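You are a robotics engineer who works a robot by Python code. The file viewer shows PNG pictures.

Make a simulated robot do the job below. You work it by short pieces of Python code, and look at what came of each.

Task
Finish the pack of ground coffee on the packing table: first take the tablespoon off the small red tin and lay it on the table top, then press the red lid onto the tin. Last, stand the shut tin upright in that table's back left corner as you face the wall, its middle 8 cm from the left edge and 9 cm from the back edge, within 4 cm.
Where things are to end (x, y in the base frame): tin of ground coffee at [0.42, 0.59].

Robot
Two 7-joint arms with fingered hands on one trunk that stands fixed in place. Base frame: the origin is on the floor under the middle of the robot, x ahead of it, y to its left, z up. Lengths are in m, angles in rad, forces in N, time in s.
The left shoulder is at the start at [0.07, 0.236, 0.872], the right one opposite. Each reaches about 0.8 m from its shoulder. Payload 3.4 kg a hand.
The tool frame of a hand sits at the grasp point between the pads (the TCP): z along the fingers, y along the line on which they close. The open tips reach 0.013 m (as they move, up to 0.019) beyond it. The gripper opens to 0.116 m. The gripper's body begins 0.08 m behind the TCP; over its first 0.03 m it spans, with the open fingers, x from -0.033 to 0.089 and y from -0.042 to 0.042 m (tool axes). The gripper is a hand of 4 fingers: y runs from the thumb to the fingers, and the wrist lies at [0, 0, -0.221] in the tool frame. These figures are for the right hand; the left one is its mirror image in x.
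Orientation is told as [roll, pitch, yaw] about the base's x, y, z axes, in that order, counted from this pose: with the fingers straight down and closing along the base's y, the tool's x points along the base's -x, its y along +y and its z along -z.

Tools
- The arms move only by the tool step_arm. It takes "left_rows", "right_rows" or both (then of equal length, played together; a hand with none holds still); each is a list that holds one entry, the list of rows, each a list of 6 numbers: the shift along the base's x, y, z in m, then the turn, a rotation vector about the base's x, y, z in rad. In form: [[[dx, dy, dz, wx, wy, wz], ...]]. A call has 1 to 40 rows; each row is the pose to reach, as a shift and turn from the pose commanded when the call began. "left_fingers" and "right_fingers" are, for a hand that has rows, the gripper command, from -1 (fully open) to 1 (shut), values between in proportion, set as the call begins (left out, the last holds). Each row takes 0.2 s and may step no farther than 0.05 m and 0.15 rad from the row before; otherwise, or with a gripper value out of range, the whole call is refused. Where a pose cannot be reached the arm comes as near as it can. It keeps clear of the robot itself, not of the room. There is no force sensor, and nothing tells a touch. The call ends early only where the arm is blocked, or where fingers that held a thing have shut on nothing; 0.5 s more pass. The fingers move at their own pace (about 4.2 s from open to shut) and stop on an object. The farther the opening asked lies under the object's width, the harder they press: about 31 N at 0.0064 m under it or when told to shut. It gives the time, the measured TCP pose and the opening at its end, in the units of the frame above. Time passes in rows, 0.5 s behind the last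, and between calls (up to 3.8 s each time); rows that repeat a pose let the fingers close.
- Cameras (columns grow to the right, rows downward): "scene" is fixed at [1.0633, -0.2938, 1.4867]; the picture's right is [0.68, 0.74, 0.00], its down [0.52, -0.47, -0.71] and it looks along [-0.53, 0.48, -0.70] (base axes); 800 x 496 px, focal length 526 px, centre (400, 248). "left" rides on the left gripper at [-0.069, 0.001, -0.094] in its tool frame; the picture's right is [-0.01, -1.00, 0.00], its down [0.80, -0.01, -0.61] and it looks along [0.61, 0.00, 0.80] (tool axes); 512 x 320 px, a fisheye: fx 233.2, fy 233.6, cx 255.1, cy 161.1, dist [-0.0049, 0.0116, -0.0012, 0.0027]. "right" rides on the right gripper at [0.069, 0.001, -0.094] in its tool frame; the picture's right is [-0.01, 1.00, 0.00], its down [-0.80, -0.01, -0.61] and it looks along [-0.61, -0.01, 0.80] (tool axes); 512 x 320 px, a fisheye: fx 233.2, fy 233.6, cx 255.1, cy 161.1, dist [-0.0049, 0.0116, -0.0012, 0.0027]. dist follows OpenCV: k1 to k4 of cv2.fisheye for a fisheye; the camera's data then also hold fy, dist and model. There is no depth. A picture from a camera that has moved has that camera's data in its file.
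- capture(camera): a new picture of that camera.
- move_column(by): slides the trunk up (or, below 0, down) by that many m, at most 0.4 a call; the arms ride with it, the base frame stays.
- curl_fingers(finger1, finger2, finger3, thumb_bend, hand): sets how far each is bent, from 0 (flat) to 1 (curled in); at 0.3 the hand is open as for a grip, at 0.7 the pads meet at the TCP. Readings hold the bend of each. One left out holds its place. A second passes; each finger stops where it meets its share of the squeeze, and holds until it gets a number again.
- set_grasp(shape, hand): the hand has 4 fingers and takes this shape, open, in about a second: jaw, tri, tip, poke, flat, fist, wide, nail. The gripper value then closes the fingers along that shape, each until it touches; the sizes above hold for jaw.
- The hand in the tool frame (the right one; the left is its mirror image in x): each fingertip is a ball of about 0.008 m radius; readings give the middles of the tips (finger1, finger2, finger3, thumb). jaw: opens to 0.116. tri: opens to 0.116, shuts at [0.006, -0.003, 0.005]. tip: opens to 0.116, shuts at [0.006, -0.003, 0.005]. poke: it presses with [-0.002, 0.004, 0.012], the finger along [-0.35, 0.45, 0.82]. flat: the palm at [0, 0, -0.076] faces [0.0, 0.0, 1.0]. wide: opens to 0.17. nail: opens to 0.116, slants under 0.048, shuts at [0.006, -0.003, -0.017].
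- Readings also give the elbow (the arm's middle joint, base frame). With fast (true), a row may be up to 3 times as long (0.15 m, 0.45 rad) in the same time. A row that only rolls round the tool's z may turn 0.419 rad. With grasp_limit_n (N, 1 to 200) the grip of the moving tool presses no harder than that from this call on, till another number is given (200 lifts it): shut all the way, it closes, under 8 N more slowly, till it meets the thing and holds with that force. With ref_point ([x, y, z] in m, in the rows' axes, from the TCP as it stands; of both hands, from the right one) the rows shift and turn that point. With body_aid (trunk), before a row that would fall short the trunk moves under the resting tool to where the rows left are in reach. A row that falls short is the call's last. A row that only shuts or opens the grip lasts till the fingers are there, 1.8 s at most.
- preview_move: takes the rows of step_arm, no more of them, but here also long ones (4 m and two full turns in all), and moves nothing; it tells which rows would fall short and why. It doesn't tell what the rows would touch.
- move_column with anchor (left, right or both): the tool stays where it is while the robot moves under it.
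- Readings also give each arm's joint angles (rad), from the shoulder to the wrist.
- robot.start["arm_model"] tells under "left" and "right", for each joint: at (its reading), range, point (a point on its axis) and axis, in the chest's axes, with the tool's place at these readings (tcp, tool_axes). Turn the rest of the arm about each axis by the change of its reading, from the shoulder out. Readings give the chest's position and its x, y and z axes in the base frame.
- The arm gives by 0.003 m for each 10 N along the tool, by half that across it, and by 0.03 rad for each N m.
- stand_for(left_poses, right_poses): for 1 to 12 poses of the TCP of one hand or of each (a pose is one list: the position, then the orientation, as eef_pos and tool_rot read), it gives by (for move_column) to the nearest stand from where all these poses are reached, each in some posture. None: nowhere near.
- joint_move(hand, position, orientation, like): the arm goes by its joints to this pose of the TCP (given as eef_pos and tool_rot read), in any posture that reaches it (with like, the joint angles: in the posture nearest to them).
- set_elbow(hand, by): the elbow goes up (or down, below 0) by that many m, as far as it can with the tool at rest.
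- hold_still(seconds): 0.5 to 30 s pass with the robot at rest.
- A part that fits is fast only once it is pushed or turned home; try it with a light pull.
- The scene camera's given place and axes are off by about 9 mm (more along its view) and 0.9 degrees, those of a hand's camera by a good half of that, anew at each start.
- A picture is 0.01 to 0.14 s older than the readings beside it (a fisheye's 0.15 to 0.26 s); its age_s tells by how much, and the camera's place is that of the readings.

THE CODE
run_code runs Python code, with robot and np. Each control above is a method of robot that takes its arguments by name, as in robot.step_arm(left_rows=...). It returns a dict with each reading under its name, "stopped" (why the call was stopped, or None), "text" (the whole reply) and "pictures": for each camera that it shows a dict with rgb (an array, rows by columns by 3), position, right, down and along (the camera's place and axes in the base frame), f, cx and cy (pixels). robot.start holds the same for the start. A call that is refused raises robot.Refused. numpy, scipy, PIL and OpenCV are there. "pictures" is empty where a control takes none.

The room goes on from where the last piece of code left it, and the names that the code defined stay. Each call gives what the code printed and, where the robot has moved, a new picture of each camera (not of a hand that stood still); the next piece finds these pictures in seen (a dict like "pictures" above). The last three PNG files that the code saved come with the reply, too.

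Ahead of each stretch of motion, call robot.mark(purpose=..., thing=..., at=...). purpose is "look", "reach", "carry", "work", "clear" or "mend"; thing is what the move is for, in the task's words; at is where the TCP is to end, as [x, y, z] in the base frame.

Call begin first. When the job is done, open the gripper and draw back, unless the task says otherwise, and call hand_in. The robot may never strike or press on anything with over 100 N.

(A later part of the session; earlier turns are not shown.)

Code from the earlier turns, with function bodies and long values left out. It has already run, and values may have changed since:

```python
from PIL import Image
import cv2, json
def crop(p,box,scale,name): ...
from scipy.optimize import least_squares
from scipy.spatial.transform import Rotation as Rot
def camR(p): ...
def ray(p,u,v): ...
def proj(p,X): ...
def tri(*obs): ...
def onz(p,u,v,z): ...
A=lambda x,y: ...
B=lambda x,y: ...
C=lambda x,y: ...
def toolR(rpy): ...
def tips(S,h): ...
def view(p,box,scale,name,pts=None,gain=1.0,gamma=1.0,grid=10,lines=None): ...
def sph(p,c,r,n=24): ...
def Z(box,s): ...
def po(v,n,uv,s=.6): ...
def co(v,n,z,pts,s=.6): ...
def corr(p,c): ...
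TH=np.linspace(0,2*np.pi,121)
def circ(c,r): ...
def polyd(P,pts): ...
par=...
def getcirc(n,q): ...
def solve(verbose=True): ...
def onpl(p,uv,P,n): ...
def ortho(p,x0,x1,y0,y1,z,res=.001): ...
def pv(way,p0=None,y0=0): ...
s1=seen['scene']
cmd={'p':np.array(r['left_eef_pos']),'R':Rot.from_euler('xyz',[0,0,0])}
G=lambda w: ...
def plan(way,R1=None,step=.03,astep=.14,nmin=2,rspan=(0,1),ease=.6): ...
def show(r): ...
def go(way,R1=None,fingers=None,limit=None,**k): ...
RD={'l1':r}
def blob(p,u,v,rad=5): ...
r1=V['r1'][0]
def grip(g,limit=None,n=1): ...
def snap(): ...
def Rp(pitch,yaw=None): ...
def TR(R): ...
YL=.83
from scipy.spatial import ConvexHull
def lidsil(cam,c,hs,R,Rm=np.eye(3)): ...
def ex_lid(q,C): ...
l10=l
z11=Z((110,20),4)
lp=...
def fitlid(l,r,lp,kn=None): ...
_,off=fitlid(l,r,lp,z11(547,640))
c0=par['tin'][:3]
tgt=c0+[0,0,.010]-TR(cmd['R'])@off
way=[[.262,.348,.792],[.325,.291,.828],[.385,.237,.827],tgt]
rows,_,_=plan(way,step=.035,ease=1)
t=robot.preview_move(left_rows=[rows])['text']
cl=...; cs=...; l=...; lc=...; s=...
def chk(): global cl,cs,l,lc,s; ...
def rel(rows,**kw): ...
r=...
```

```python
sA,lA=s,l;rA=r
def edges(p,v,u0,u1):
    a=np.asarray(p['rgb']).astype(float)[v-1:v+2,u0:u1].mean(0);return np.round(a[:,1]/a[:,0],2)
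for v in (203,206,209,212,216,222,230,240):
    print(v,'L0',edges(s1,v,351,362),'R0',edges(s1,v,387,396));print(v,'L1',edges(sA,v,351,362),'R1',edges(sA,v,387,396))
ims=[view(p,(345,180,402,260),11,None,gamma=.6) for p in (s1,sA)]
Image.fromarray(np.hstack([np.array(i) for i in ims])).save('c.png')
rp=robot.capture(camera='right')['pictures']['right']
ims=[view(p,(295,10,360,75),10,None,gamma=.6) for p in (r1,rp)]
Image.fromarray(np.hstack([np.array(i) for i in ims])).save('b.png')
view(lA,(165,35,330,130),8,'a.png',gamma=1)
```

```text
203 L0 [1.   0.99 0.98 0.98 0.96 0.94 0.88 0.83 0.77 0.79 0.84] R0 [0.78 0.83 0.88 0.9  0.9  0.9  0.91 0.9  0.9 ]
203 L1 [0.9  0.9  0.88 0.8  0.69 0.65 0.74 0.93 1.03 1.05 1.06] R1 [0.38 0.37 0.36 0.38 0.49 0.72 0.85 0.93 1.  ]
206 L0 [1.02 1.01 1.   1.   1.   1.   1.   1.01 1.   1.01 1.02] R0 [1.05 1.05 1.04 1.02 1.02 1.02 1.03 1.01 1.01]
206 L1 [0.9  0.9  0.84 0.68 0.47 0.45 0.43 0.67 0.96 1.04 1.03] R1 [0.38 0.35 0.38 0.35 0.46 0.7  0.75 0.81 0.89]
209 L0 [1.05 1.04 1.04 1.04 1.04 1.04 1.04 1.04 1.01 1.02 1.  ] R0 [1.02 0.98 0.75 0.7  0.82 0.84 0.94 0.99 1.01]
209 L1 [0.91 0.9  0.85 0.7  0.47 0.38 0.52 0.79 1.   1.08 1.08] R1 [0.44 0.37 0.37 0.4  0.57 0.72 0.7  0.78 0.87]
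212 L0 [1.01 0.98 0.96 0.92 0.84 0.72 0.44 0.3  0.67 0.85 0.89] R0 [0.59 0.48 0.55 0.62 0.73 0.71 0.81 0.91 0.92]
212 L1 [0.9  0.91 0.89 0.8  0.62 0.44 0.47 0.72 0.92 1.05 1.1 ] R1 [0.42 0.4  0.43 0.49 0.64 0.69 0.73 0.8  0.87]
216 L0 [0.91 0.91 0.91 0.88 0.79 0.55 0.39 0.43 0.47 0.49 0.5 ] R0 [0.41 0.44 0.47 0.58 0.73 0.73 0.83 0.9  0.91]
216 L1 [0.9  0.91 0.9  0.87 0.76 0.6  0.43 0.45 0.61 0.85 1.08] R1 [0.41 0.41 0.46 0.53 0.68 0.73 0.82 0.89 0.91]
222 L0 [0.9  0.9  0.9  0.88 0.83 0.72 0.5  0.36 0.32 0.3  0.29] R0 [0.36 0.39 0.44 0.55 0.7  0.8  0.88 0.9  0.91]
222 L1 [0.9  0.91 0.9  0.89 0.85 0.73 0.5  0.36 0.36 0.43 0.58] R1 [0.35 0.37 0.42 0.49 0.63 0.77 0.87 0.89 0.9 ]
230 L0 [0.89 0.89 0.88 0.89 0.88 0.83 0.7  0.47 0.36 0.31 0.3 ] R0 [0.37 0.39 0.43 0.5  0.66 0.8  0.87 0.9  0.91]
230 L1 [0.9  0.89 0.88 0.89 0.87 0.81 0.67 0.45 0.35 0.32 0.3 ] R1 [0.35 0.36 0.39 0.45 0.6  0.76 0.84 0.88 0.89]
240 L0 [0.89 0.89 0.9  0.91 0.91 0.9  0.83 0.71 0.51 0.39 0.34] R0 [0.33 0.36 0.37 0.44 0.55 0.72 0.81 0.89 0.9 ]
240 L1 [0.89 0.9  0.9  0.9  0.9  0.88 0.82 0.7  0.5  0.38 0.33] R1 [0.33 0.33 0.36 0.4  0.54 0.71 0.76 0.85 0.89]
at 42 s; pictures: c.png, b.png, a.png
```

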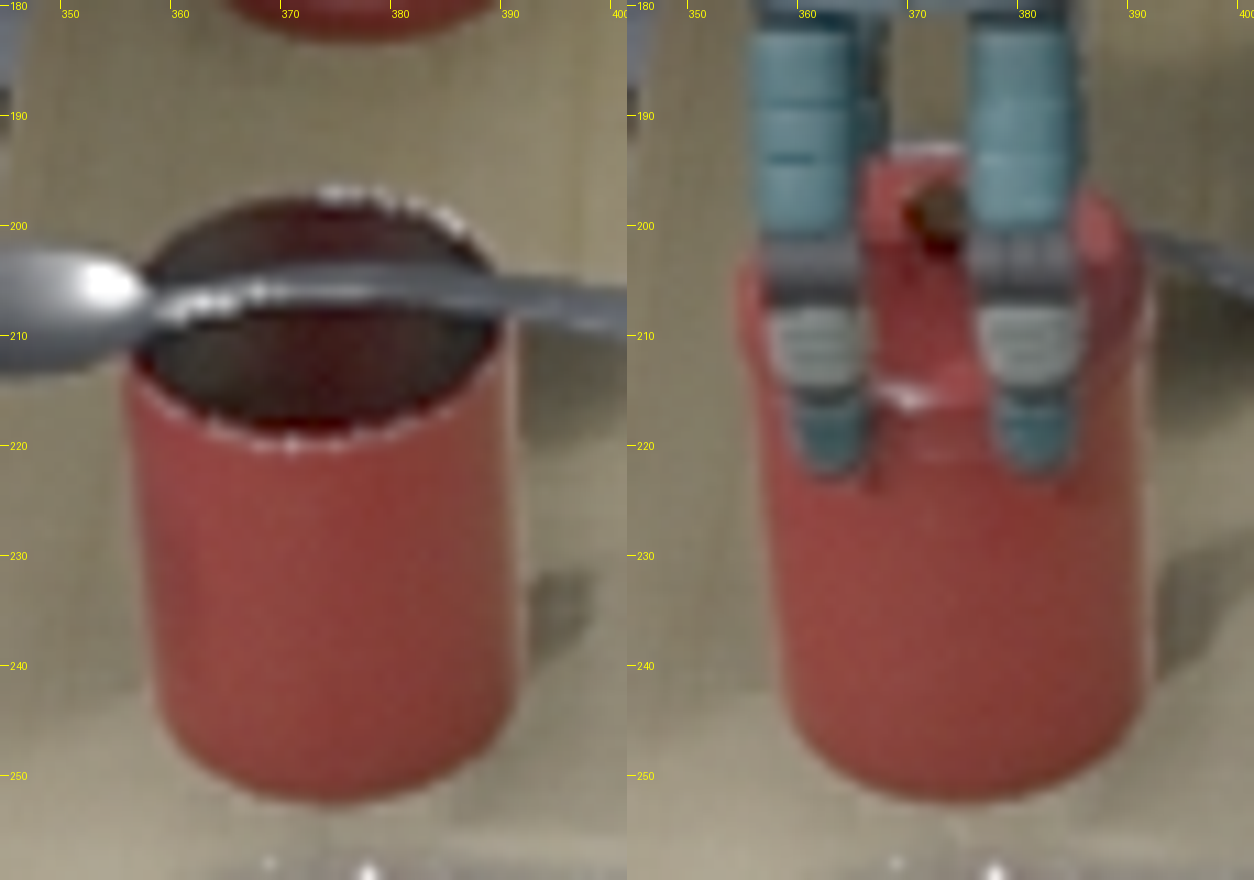

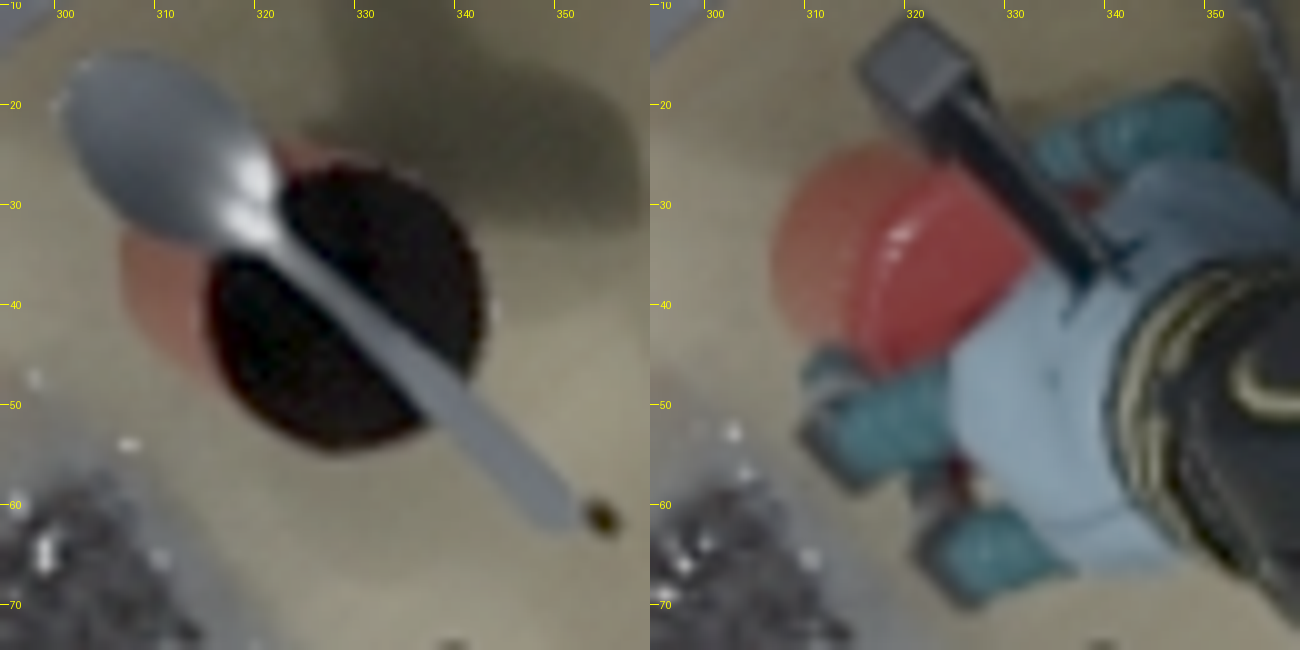

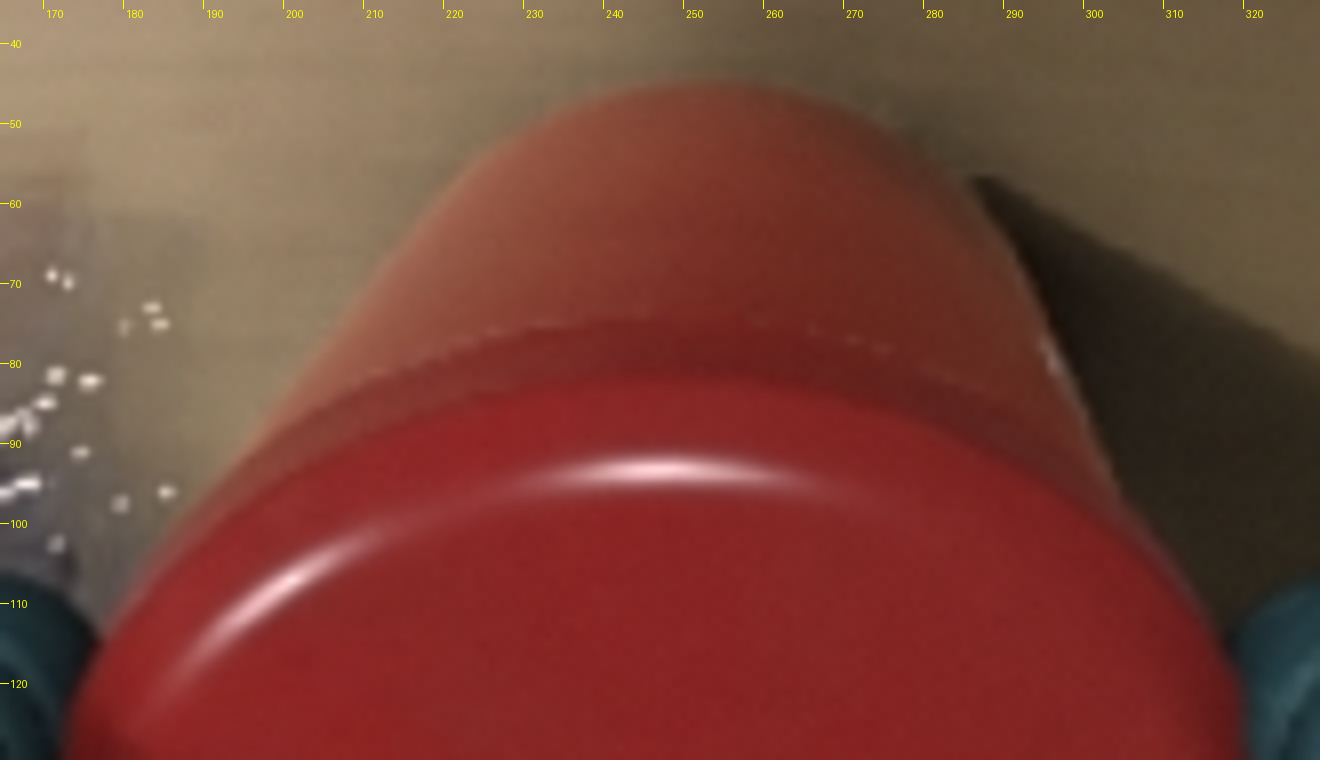

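```python
ex=np.array([np.cos(YL),np.sin(YL),0]);ey=np.array([np.sin(YL),-np.cos(YL),0])   # tool x, tool y in the base frame
r=go([cmd['p']-ex*.0015-ey*.003+[0,0,-.007]],Rot.from_euler('xyz',[-.02,-.005,YL-np.pi]),fingers=1,limit=200,nmin=6,ease=.5);chk()
```

```text
t 43.8 stopped None
pos [0.4049, 0.2211, 0.8024] cmd [0.4023 0.2218 0.7893] rot [0.022, -0.001, -2.309] [-0.02   -0.005  -2.3116]
w 0.0601 [0.48, 0.47, 0.5, 0.49] [[-0.0189, 0.0416, 0.0033], [0.0189, 0.0418, 0.0035], [0.0186, -0.0368, 0.0052], [-0.0196, -0.0371, 0.0048]]
q [0.604, 0.929, -0.937, 1.991, 1.009, -1.574, 0.136] [0.1889, 0.4413, 1.0332]
>> left joints allow a turn about the tool's z of: [3.142, -3.316]
lid-tin [ 0.0013  0.0011 -0.0053]
at 44 s; pictures: scene, c.png, a.png
```

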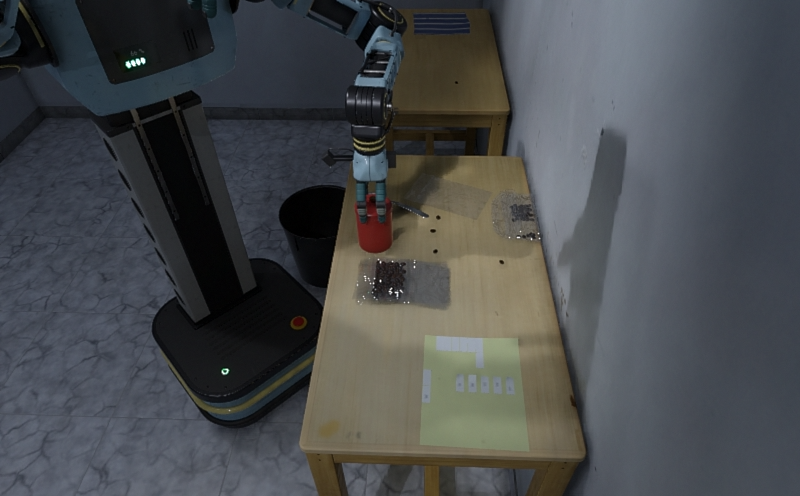

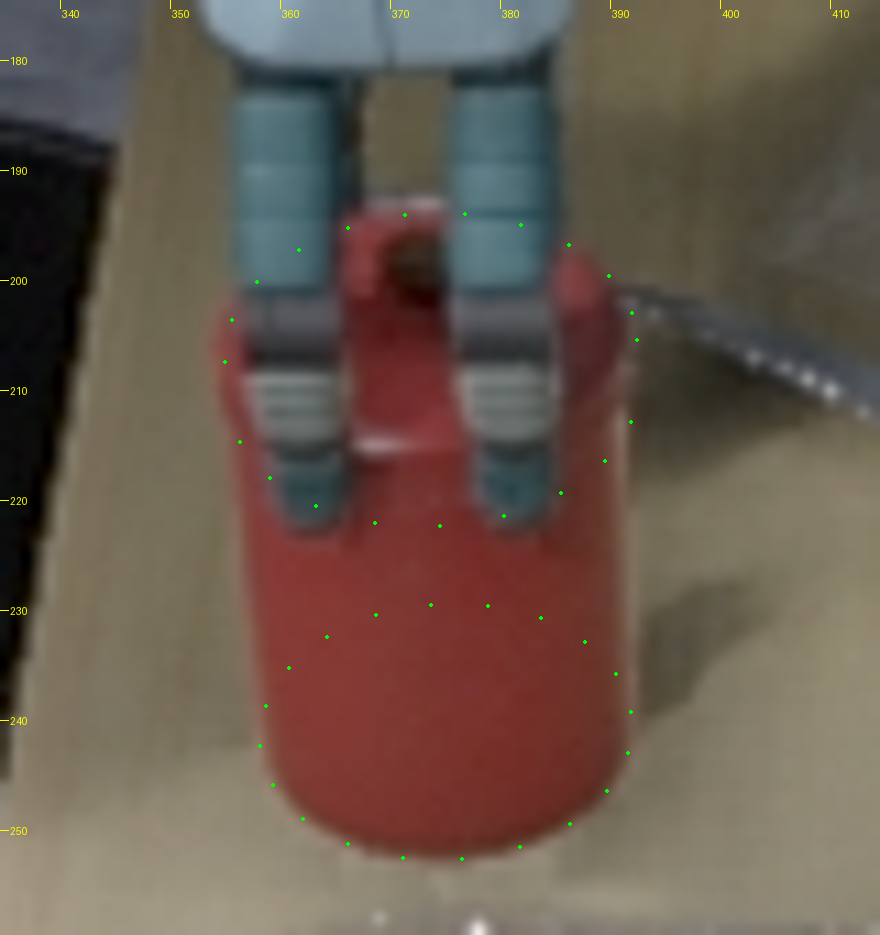

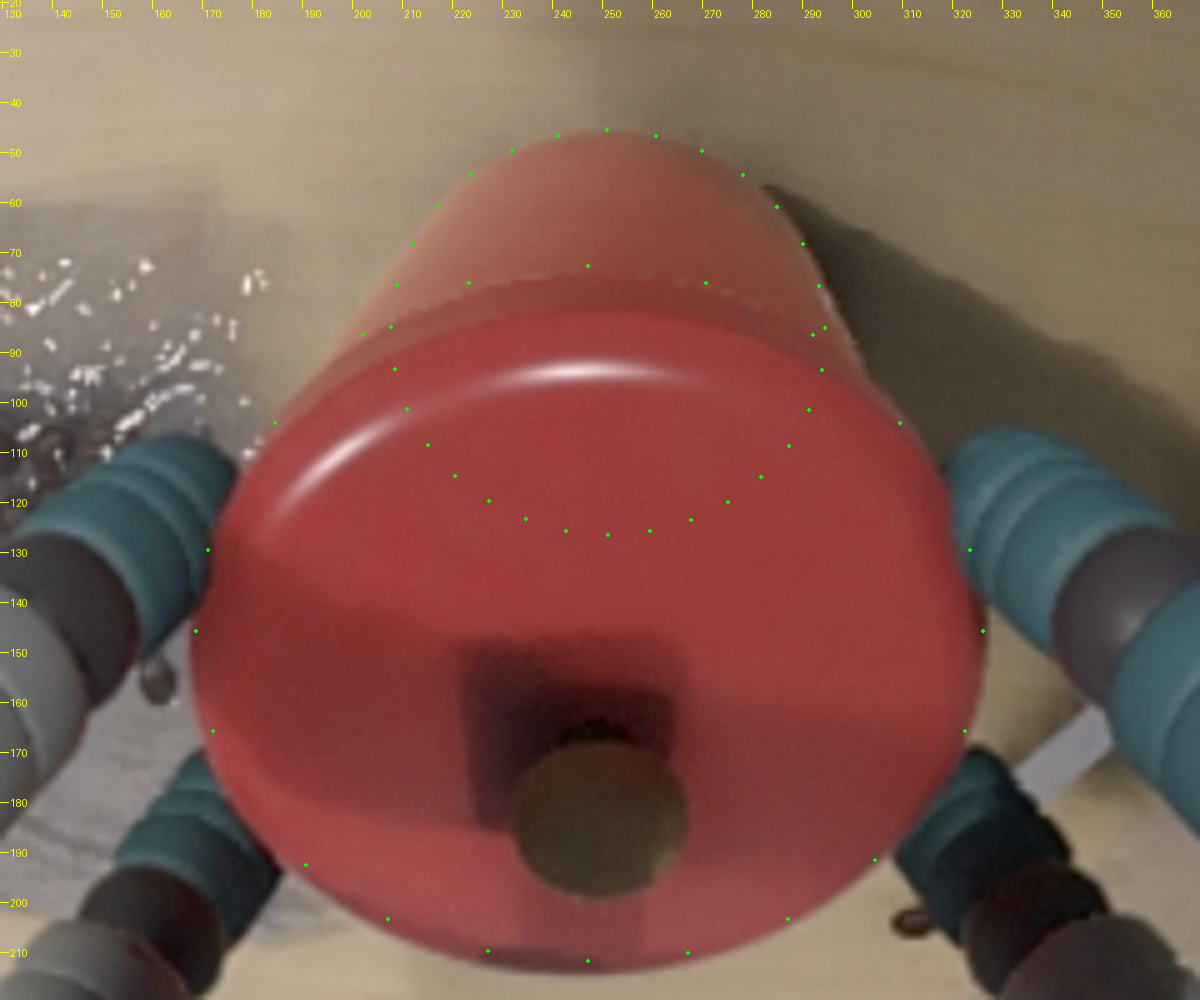

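```python
sB,lB,rB=s,l,r
z12=Z((130,20),5)
def fit5(l,r,pts,kn):
    cl=corr(l,par['left']);pe=np.array(r['left_eef_pos']);Rt=toolR(r['left_tool_rot'])
    def f(x):
        Rm=Rot.from_rotvec(ex*x[3]+ey*x[4]).as_matrix()
        return np.r_[polyd(lidsil(cl,x[:3],*par['lid'][2:],Rm),pts),2*(proj(cl,x[:3]+Rm@[0,0,.0266])[0]-kn)]
    o=least_squares(f,np.r_[pe-[0,0,.0137],0,0],x_scale=[.001]*3+[.02]*2);d=o.x[:3]-c0
    print('rel tin (ex,ey,z)',np.array([d@ex,d@ey,d[2]]),'tilt',o.x[3:],'tool',(o.x[:3]-pe)@Rt,np.round(o.fun,1))
fit5(l10,RD['l10'],lp+[.5,0],z11(549,643))
fit5(lA,rA,np.array([z12(*q) for q in [(193,640),(205,560),(275,425),(365,337),(470,288),(590,272),(705,290),(810,338),(900,425),(970,560),(983,640),(966,735),(875,865),(785,925),(690,957),(590,968),(485,957),(390,925),(303,866),(209,735)]]),z12(592,815))
fit5(lB,rB,np.array([z12(*q) for q in [(190,648),(204,560),(275,427),(365,339),(470,289),(590,273),(705,291),(810,339),(900,427),(973,560),(987,645),(972,735),(880,867),(787,931),(690,963),(590,975),(485,964),(388,932),(298,872),(204,735)]]),z12(601,820))
ims=[view(p,(345,180,402,235),11,None,gamma=.6) for p in (sA,sB)]
Image.fromarray(np.hstack([np.array(i) for i in ims])).save('c.png')
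ims=[view(p,(160,60,335,220),4,None,gamma=.8) for p in (lA,lB)]
Image.fromarray(np.hstack([np.array(i) for i in ims])).save('a.png')
```

```text
rel tin (ex,ey,z) [-0.0006 -0.2396 -0.0932] tilt [0.001  0.0055] tool [0.0004 0.0032 0.013 ] [ 0.5  0.3  0.2  0.1 -0.3 -0.2 -0.4  0.1  0.4 -0.3 -0.1  0.1  0.1 -0.1  0.1  0.5  0.1 -0.6 -0.5  0.1  0.2 -0.2]
rel tin (ex,ey,z) [ 0.0011  0.0026 -0.002 ] tilt [-0.0478  0.0008] tool [-0.0003  0.0045  0.013 ] [ 0.2 -0.   0.  -0.3 -0.5 -0.3  0.1  0.1  0.3  0.5  0.2  0.1 -0.2 -0.4 -0.1  0.1  0.1 -0.1  0.4  0.1 -0.3 -0.2]
rel tin (ex,ey,z) [ 0.0002 -0.0001 -0.0038] tilt [-0.0654  0.0048] tool [-0.0009  0.0028  0.0124] [-0.1 -0.4  0.  -0.4 -0.7 -0.4  0.2  0.4  0.8  0.7  0.2 -0.4 -0.4 -0.6 -0.   0.2  0.4  0.2  0.5  0.1 -0.6 -0.2]
at 44 s; pictures: c.png, a.png
```

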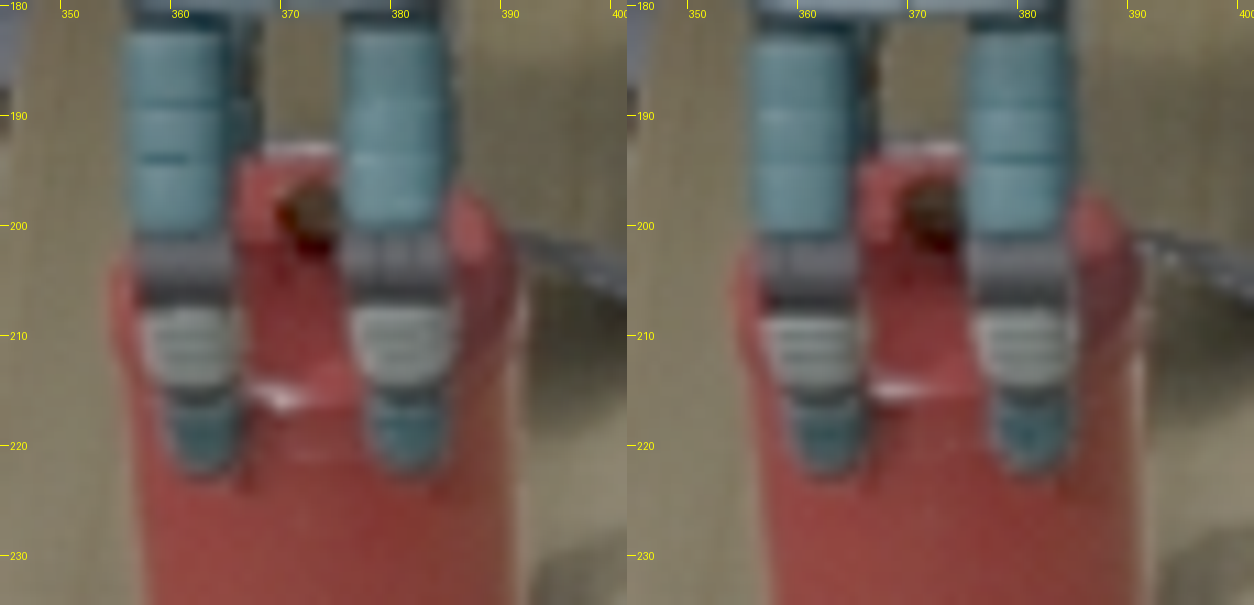

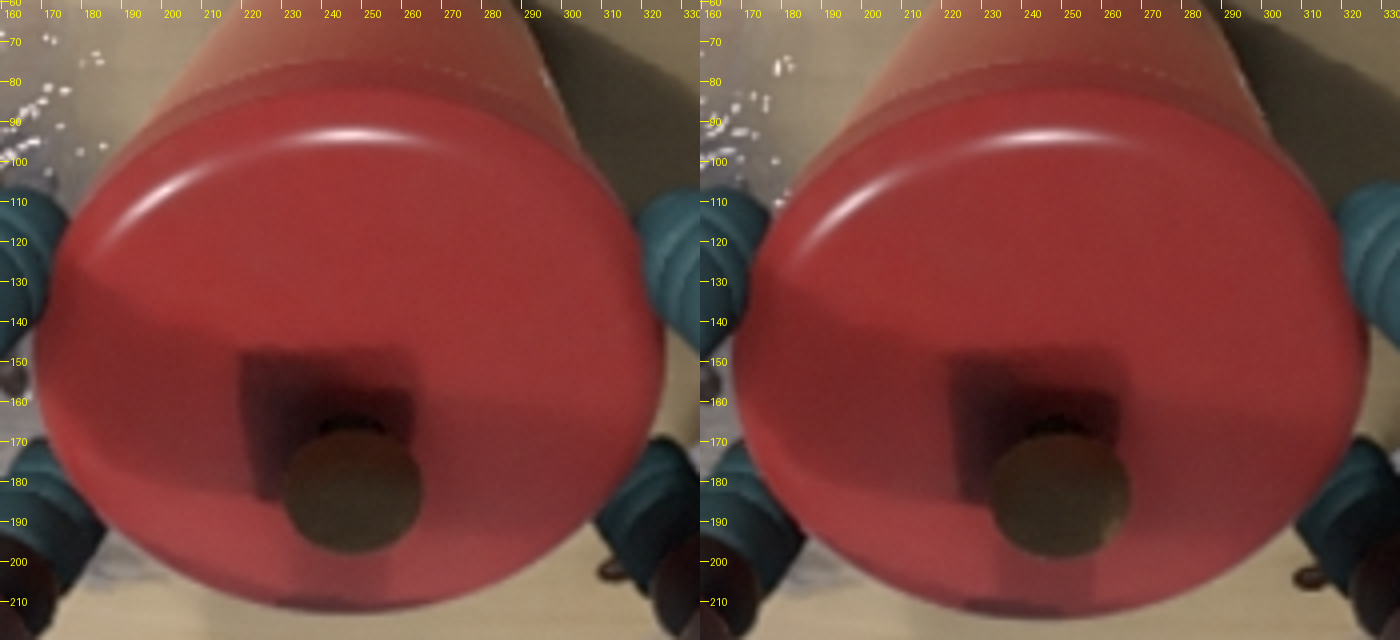

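```python
pA=np.array([.4055,.2209,0])
pt=pA-ex*.001+ey*.002+[0,0,.8045]
robot.mark(purpose='mend',thing='red lid',at=pt.tolist())
r=go([pA-ex*.001+[0,0,.800],pA-ex*.001+ey*.0006+[0,0,.804],pt],Rp(0,YL),nmin=7,ease=1);chk()
```

```text
t 45.6 stopped None
pos [0.4042, 0.219, 0.8071] cmd [0.4063 0.2188 0.8045] rot [-0.002, -0.003, -2.311] [ 0.      0.     -2.3116]
w 0.0601 [0.48, 0.47, 0.5, 0.49] [[-0.0189, 0.0416, 0.0033], [0.0189, 0.0418, 0.0035], [0.0186, -0.0368, 0.0052], [-0.0196, -0.0371, 0.0048]]
q [0.621, 0.915, -0.939, 1.993, 1.018, -1.614, 0.147] [0.19, 0.4411, 1.0312]
>> left joints allow a turn about the tool's z of: [3.142, -3.316]
lid-tin [ 0.0004 -0.0008 -0.0007]
at 46 s; pictures: scene, left, c.png, a.png
```

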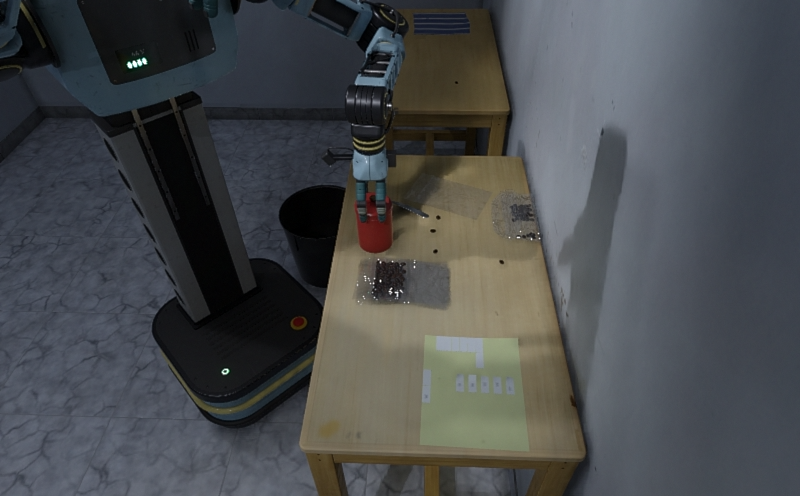

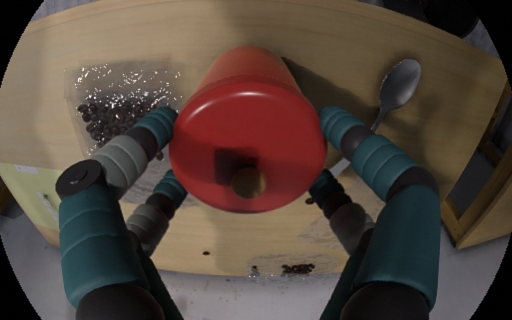

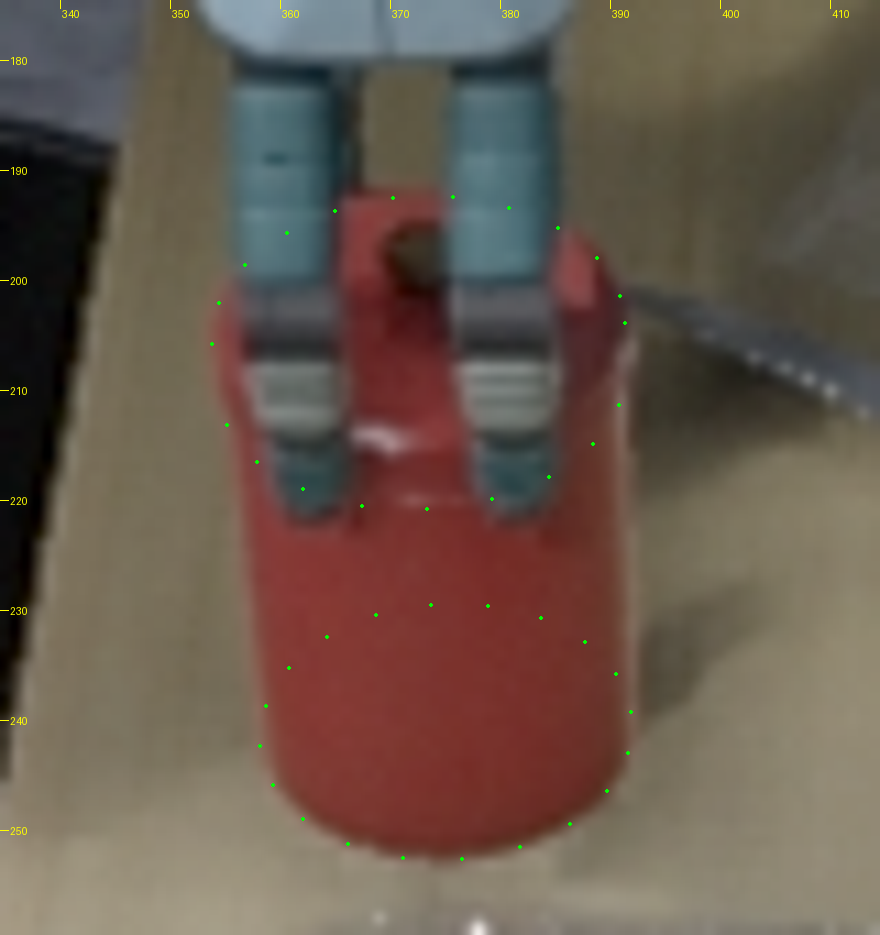

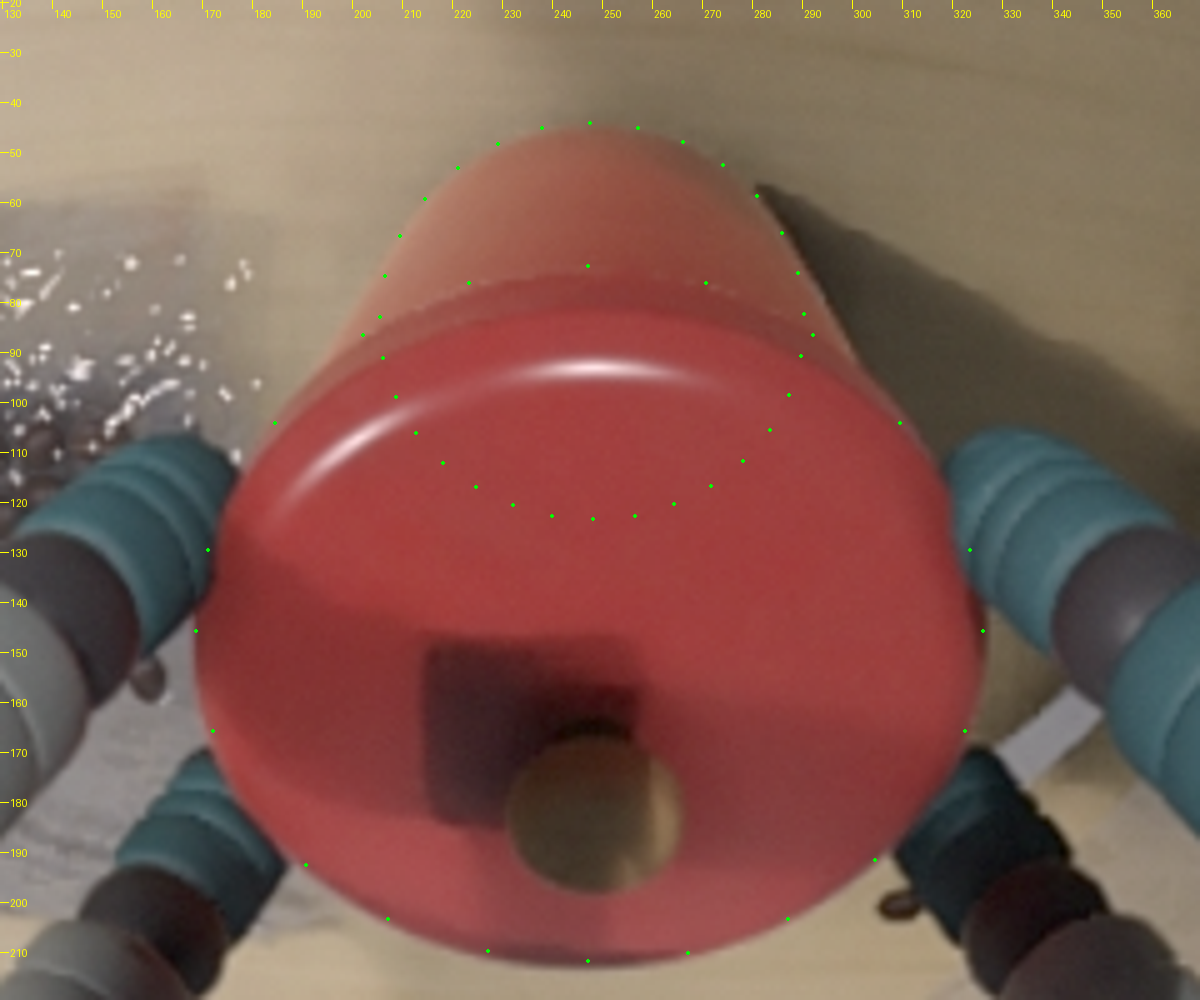

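```python
from scipy.ndimage import map_coordinates, gaussian_filter1d
sC,lC,rC=s,l,r
def refine(p,P,rng=3.0,n=None,closed=True):
    # P: polyline (N,2); returns edge points along normals, by colour gradient
    a=np.asarray(p['rgb']).astype(float);T=np.gradient(P,axis=0);T/=np.linalg.norm(T,axis=1)[:,None];N=np.stack([T[:,1],-T[:,0]],1)
    ts=np.arange(-rng-1,rng+1.01,.1);out=[];st=[]
    for q,t,n_ in zip(P,T,N):
        prof=0
        for k in (-1.5,-.75,0,.75,1.5):
            xy=q+t*k+ts[:,None]*n_;prof=prof+np.stack([map_coordinates(a[...,c],[xy[:,1],xy[:,0]],order=1) for c in range(3)],1)/5
        g=np.linalg.norm(gaussian_filter1d(prof,6,axis=0,order=1,mode='nearest'),axis=1)*10;g[:10]=0;g[-10:]=0;i=g.argmax();out.append(q+ts[i]*n_);st.append(g[i])
    return np.array(out),np.array(st)
def resamp(P,d=4):
    s_=np.r_[0,np.cumsum(np.linalg.norm(np.diff(P,axis=0),axis=1))];t=np.arange(0,s_[-1],d);return np.stack([np.interp(t,s_,P[:,0]),np.interp(t,s_,P[:,1])],1)
def tinsil(cam,xy,R,z0=None,z1=None):
    z0=par['h'][0]+.001 if z0 is None else z0;z1=c0[2] if z1 is None else z1
    uv=proj(cam,np.vstack([circ([*xy,z0],R),circ([*xy,z1],R)]));H=ConvexHull(uv).vertices;return uv[np.r_[H,H[0]]]
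def relfit(l,r,kn0,name='a.png',x0=None):
    cl=corr(l,par['left']);pe=np.array(r['left_eef_pos']);Rt=toolR(r['left_tool_rot'])
    x0=np.r_[pe+Rt@[0,.003,.013],0,0] if x0 is None else x0
    LS=lambda x:lidsil(cl,x[:3],*par['lid'][2:],Rot.from_rotvec(ex*x[3]+ey*x[4]).as_matrix())
    Ls=resamp(LS(x0));u,v=Ls.T
    Ls=Ls[~(((v>106)&(v<138))|((v>164)&(v<192)))]
    Lp,_=refine(l,Ls,2.5)
    Ts=resamp(tinsil(cl,c0[:2],.037),3);Ts=Ts[np.abs(polyd(LS(x0),Ts))>4];Ts=Ts[[cv2.pointPolygonTest(LS(x0).astype(np.float32),(float(a),float(b)),False)<0 for a,b in Ts]]
    Ts=Ts[np.argsort(Ts[:,0])];Tp,_=refine(l,Ts,2.5)
    Kp,st=refine(l,np.array(kn0)+np.stack([17.3*np.cos(TH[::4]),16*np.sin(TH[::4])],1),2.5)
    k=least_squares(lambda x:(np.hypot((Kp[:,0]-x[0])/x[2],(Kp[:,1]-x[1])/x[3])-1)*16,[*kn0,17,16],loss='cauchy',f_scale=.4).x
    t=least_squares(lambda x:polyd(tinsil(cl,x[:2],x[2]),Tp),[*c0[:2],.037],x_scale=.001,loss='cauchy',f_scale=.4).x
    x=least_squares(lambda x:np.r_[polyd(LS(x),Lp),np.tile(proj(cl,x[:3]+Rot.from_rotvec(ex*x[3]+ey*x[4]).apply([0,0,.0266]))[0]-k[:2],8)],x0,x_scale=[.001]*3+[.02]*2,loss='soft_l1',f_scale=.4).x
    d=x[:3]-[*t[:2],c0[2]];dt=np.r_[t[:2]-c0[:2],0]
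    print('knob',k,'tin shift',np.array([dt@ex,dt@ey]),'R',round(t[2],4),'\n lid rel tin',np.array([d@ex,d@ey,d[2]]),'tilt',x[3:],'tool',(x[:3]-pe)@Rt)
    if name: view(l,(130,20,370,220),5,name,gamma=.7,pts=np.vstack([Lp,Tp,Kp]))
    return x
relfit(lA,rA,z12(592,815),None);relfit(lB,rB,z12(601,820),'b.png');x=relfit(lC,rC,z12(594,815))
```

```text
knob [247.7293 182.4776  17.6735  15.5343] tin shift [0.0017 0.0014] R 0.0375 
 lid rel tin [-0.0006  0.001  -0.002 ] tilt [-0.0416  0.    ] tool [-0.0003  0.0043  0.013 ]
knob [249.4476 183.4192  17.8804  15.6068] tin shift [ 0.0003 -0.0003] R 0.0369 
 lid rel tin [-0.0001  0.0004 -0.0038] tilt [-0.0682  0.0039] tool [-0.0009  0.0029  0.0125]
knob [248.4236 182.486   17.3847  15.7029] tin shift [ 0.0013 -0.0007] R 0.0374 
 lid rel tin [-0.0022  0.0003  0.0019] tilt [-0.0353 -0.011 ] tool [0.0001 0.0018 0.0114]
at 46 s; pictures: b.png, a.png
```

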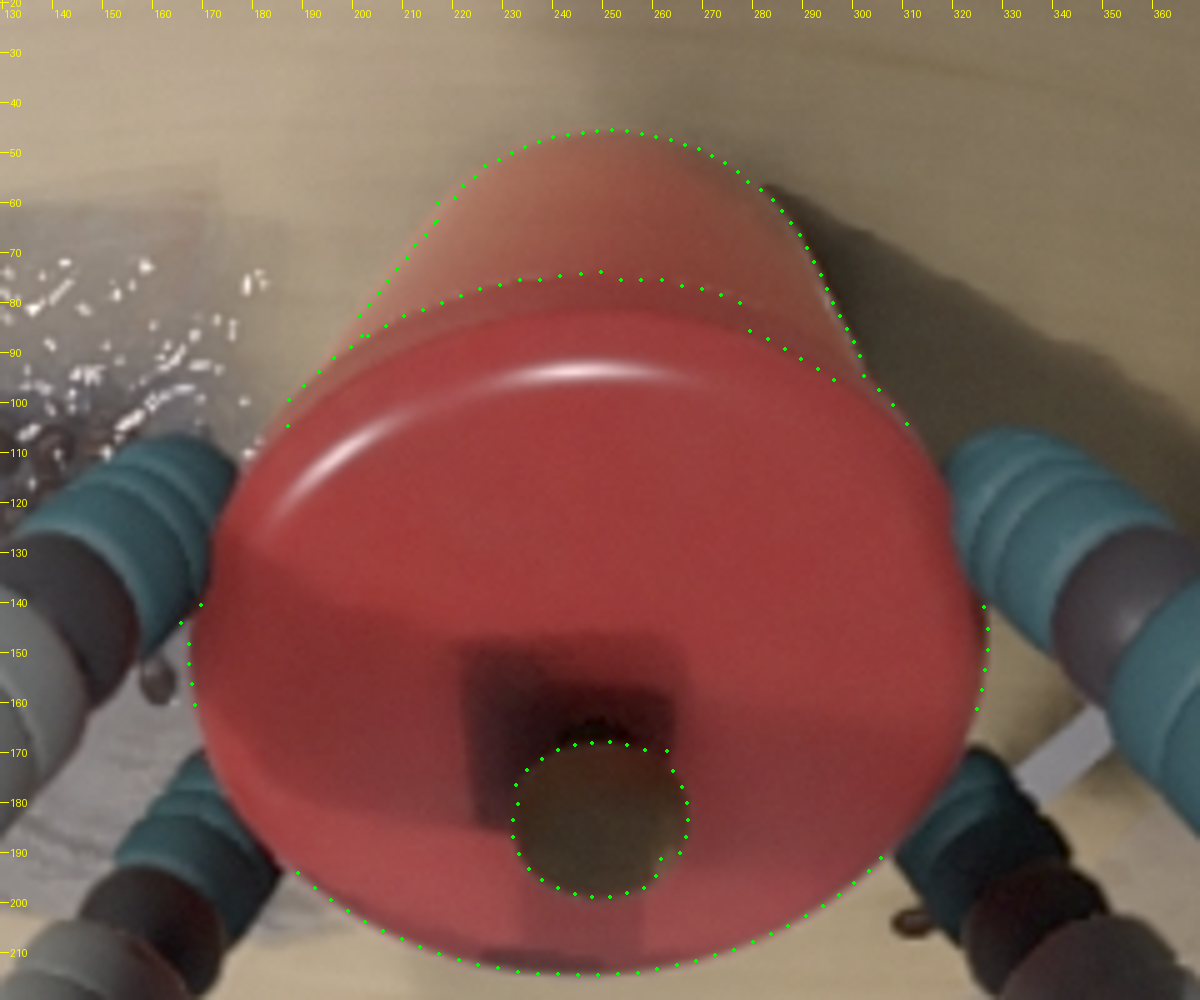

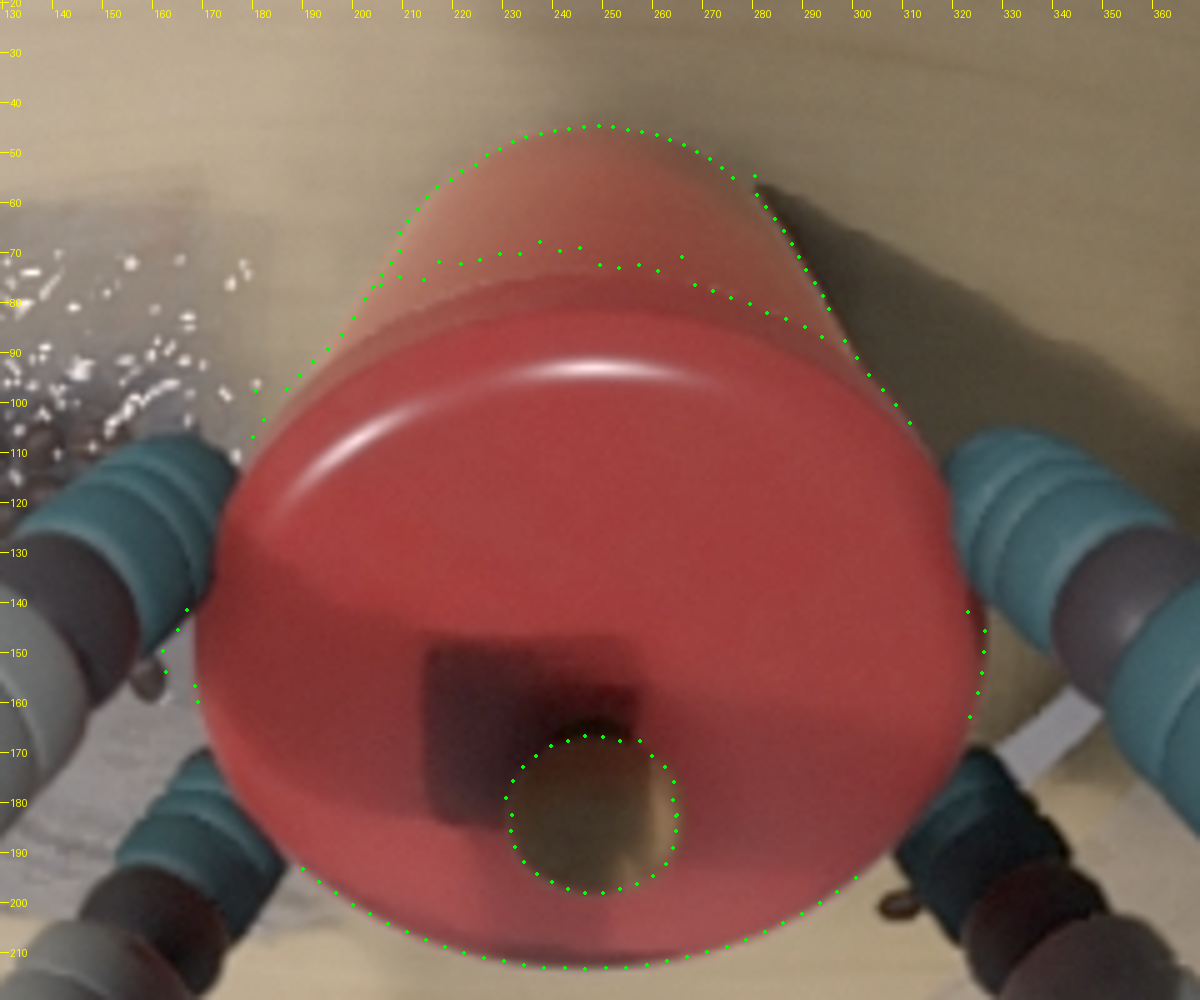

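```python
def relfit2(l,r,kn0,beans,name='a.png',L0=None):
    cl=corr(l,par['left']);pe=np.array(r['left_eef_pos']);Rt=toolR(r['left_tool_rot'])
    L0=np.array([z12(*q) for q in [(193,640),(205,560),(275,425),(365,337),(470,288),(590,272),(705,290),(810,338),(900,425),(970,560),(983,640),(966,735),(875,865),(785,925),(690,957),(590,968),(485,957),(390,925),(303,866),(209,735)]]) if L0 is None else L0
    LS=lambda x,c:lidsil(c,x[:3],*par['lid'][2:],Rot.from_rotvec(ex*x[3]+ey*x[4]).as_matrix())
    x0=np.r_[least_squares(lambda x:polyd(LS(np.r_[x,-.03,0],cl),L0),pe+Rt@[0,.003,.013],x_scale=.001).x,-.03,0];P=LS(x0,cl)
    Ls=resamp(P);Lp,_=refine(l,Ls,1.8);u,v=Ls.T;Lp=Lp[~(((v>106)&(v<142))|((v>164)&(v<192)))]
    Ts=resamp(tinsil(cl,c0[:2],.037),3);Tp,_=refine(l,Ts,2.5);Tp=Tp[[cv2.pointPolygonTest(P.astype(np.float32),(float(a),float(b)),True)<-2.5 for a,b in Ts]]
    Kp,st=refine(l,np.array(kn0)+np.stack([17.3*np.cos(TH[::4]),16*np.sin(TH[::4])],1),2.5)
    k=least_squares(lambda x:(np.hypot((Kp[:,0]-x[0])/x[2],(Kp[:,1]-x[1])/x[3])-1)*16,[*kn0,17,16],loss='cauchy',f_scale=.4).x
    def fc(x):
        c=corr(cl,x[:6]);return np.r_[polyd(tinsil(c,c0[:2]+x[7:9],x[6]),Tp)/.5,np.concatenate([(proj(c,par[n])[0]-uv)/.6 for n,uv in beans]),x[:3]/.0015,x[3:6]/.008,(x[6]-.0371)/.0002,x[7:9]/.001]
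    xc=least_squares(fc,np.r_[np.zeros(6),.037,0,0],x_scale=.001,loss='soft_l1').x;c=corr(cl,xc[:6])
    x=least_squares(lambda x:np.r_[polyd(LS(x,c),Lp),np.tile(proj(c,x[:3]+Rot.from_rotvec(ex*x[3]+ey*x[4]).apply([0,0,.0266]))[0]-k[:2],8)],x0,x_scale=[.001]*3+[.02]*2,loss='soft_l1',f_scale=.4).x
    d=x[:3]-c0-[*xc[7:9],0]
    print('cam',xc,'\n lid rel tin',np.array([d@ex,d@ey,d[2]]),'tilt',x[3:])
    if name: view(l,(130,20,370,220),5,name,gamma=.7,pts=np.vstack([Lp,Tp,Kp]))
    return x
def bn(l):
    cl=corr(l,par['left']);q=proj(cl,par['T_bean4'])[0];q=blob(l,*q,rad=7);return [('T_bean4',blob(l,*q,rad=6))]
for l_,r_,k_ in((lA,rA,(592,815)),(lB,rB,(601,820)),(lC,rC,(594,815))): x=relfit2(l_,r_,z12(*k_),bn(l_))
for v in (206,209,222,230,240):
    print(v,'L0',edges(s1,v,351,362),'R0',edges(s1,v,387,396));print(v,'L1',edges(sC,v,351,362),'R1',edges(sC,v,387,396))
```

```text
cam [ 0.0006  0.0006 -0.0004  0.0065  0.0019 -0.0001  0.0372  0.0005  0.    ] 
 lid rel tin [ 0.0003  0.0015 -0.0017] tilt [-0.0487 -0.0087]
cam [ 0.0003  0.0008 -0.0015  0.0008 -0.0027 -0.0061  0.0371  0.0003  0.0002] 
 lid rel tin [-0.0007 -0.0001 -0.002 ] tilt [-0.0724  0.0011]
cam [-0.0013 -0.0006 -0.     -0.0005  0.0055  0.0035  0.0372  0.      0.001 ] 
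 lid rel tin [-0.0006  0.0003  0.0003] tilt [-0.0185 -0.0049]
206 L0 [1.02 1.01 1.   1.   1.   1.   1.   1.01 1.   1.01 1.02] R0 [1.05 1.05 1.04 1.02 1.02 1.02 1.03 1.01 1.01]
206 L1 [0.91 0.88 0.76 0.57 0.42 0.42 0.47 0.77 0.99 1.05 1.09] R1 [0.41 0.41 0.38 0.45 0.69 0.81 0.83 0.87 0.9 ]
209 L0 [1.05 1.04 1.04 1.04 1.04 1.04 1.04 1.04 1.01 1.02 1.  ] R0 [1.02 0.98 0.75 0.7  0.82 0.84 0.94 0.99 1.01]
209 L1 [0.91 0.9  0.82 0.66 0.46 0.45 0.66 0.88 1.03 1.08 1.1 ] R1 [0.42 0.41 0.44 0.56 0.71 0.74 0.81 0.88 0.9 ]
222 L0 [0.9  0.9  0.9  0.88 0.83 0.72 0.5  0.36 0.32 0.3  0.29] R0 [0.36 0.39 0.44 0.55 0.7  0.8  0.88 0.9  0.91]
222 L1 [0.89 0.89 0.89 0.89 0.85 0.73 0.5  0.35 0.34 0.4  0.43] R1 [0.35 0.37 0.42 0.5  0.67 0.78 0.86 0.9  0.92]
230 L0 [0.89 0.89 0.88 0.89 0.88 0.83 0.7  0.47 0.36 0.31 0.3 ] R0 [0.37 0.39 0.43 0.5  0.66 0.8  0.87 0.9  0.91]
230 L1 [0.88 0.88 0.88 0.89 0.88 0.82 0.68 0.47 0.36 0.32 0.3 ] R1 [0.33 0.36 0.39 0.46 0.59 0.76 0.84 0.89 0.9 ]
240 L0 [0.89 0.89 0.9  0.91 0.91 0.9  0.83 0.71 0.51 0.39 0.34] R0 [0.33 0.36 0.37 0.44 0.55 0.72 0.81 0.89 0.9 ]
240 L1 [0.9  0.9  0.9  0.9  0.9  0.89 0.82 0.7  0.5  0.37 0.33] R1 [0.32 0.34 0.37 0.41 0.54 0.71 0.79 0.88 0.91]
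at 46 s; pictures: a.png
```

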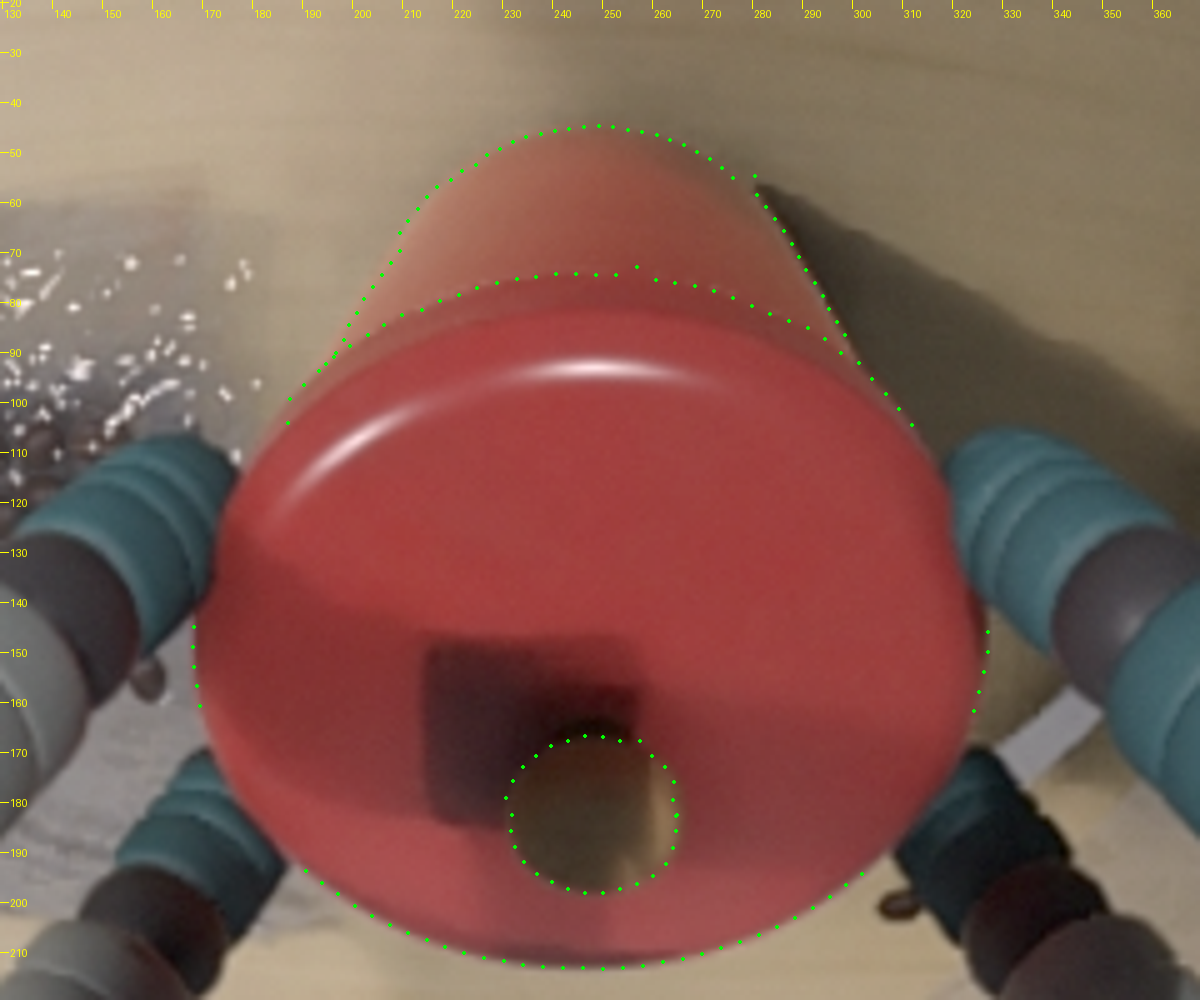

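```python
p0=cmd['p'].copy();R1=Rot.from_euler('xyz',[-.035,0,YL-np.pi]);rv=(R1*cmd['R'].inv()).as_rotvec()
prof=[(.001,0,0),(.0022,0,0),(.0028,-.0003,.1),(.0028,-.001,.4),(.0028,-.002,.7),(.0028,-.003,.9),(.0028,-.0038,1),(.0028,-.004,1)]
rows=[[*map(float,ey*a+ex*.0004*min(1,a/.0028)+[0,0,b]),*map(float,rv*c)] for a,b,c in prof]
r=robot.step_arm(left_rows=[rows]);cmd['p']=p0+rows[-1][:3];cmd['R']=R1;show(r);chk()
```

```text
t 47.3 stopped None
pos [0.4078, 0.2175, 0.8022] cmd [0.4086 0.2172 0.8005] rot [-0.032, -0.007, -2.311] [-0.035   0.     -2.3116]
w 0.0601 [0.48, 0.47, 0.5, 0.49] [[-0.0189, 0.0416, 0.0033], [0.0189, 0.0418, 0.0035], [0.0186, -0.0368, 0.0052], [-0.0196, -0.0371, 0.0048]]
q [0.641, 0.876, -0.956, 1.951, 1.011, -1.642, 0.141] [0.1989, 0.4293, 1.0293]
>> left joints allow a turn about the tool's z of: [3.142, -3.142]
lid-tin [ 0.0036 -0.0021 -0.0057]
at 47 s; pictures: scene, left, c.png, a.png
```

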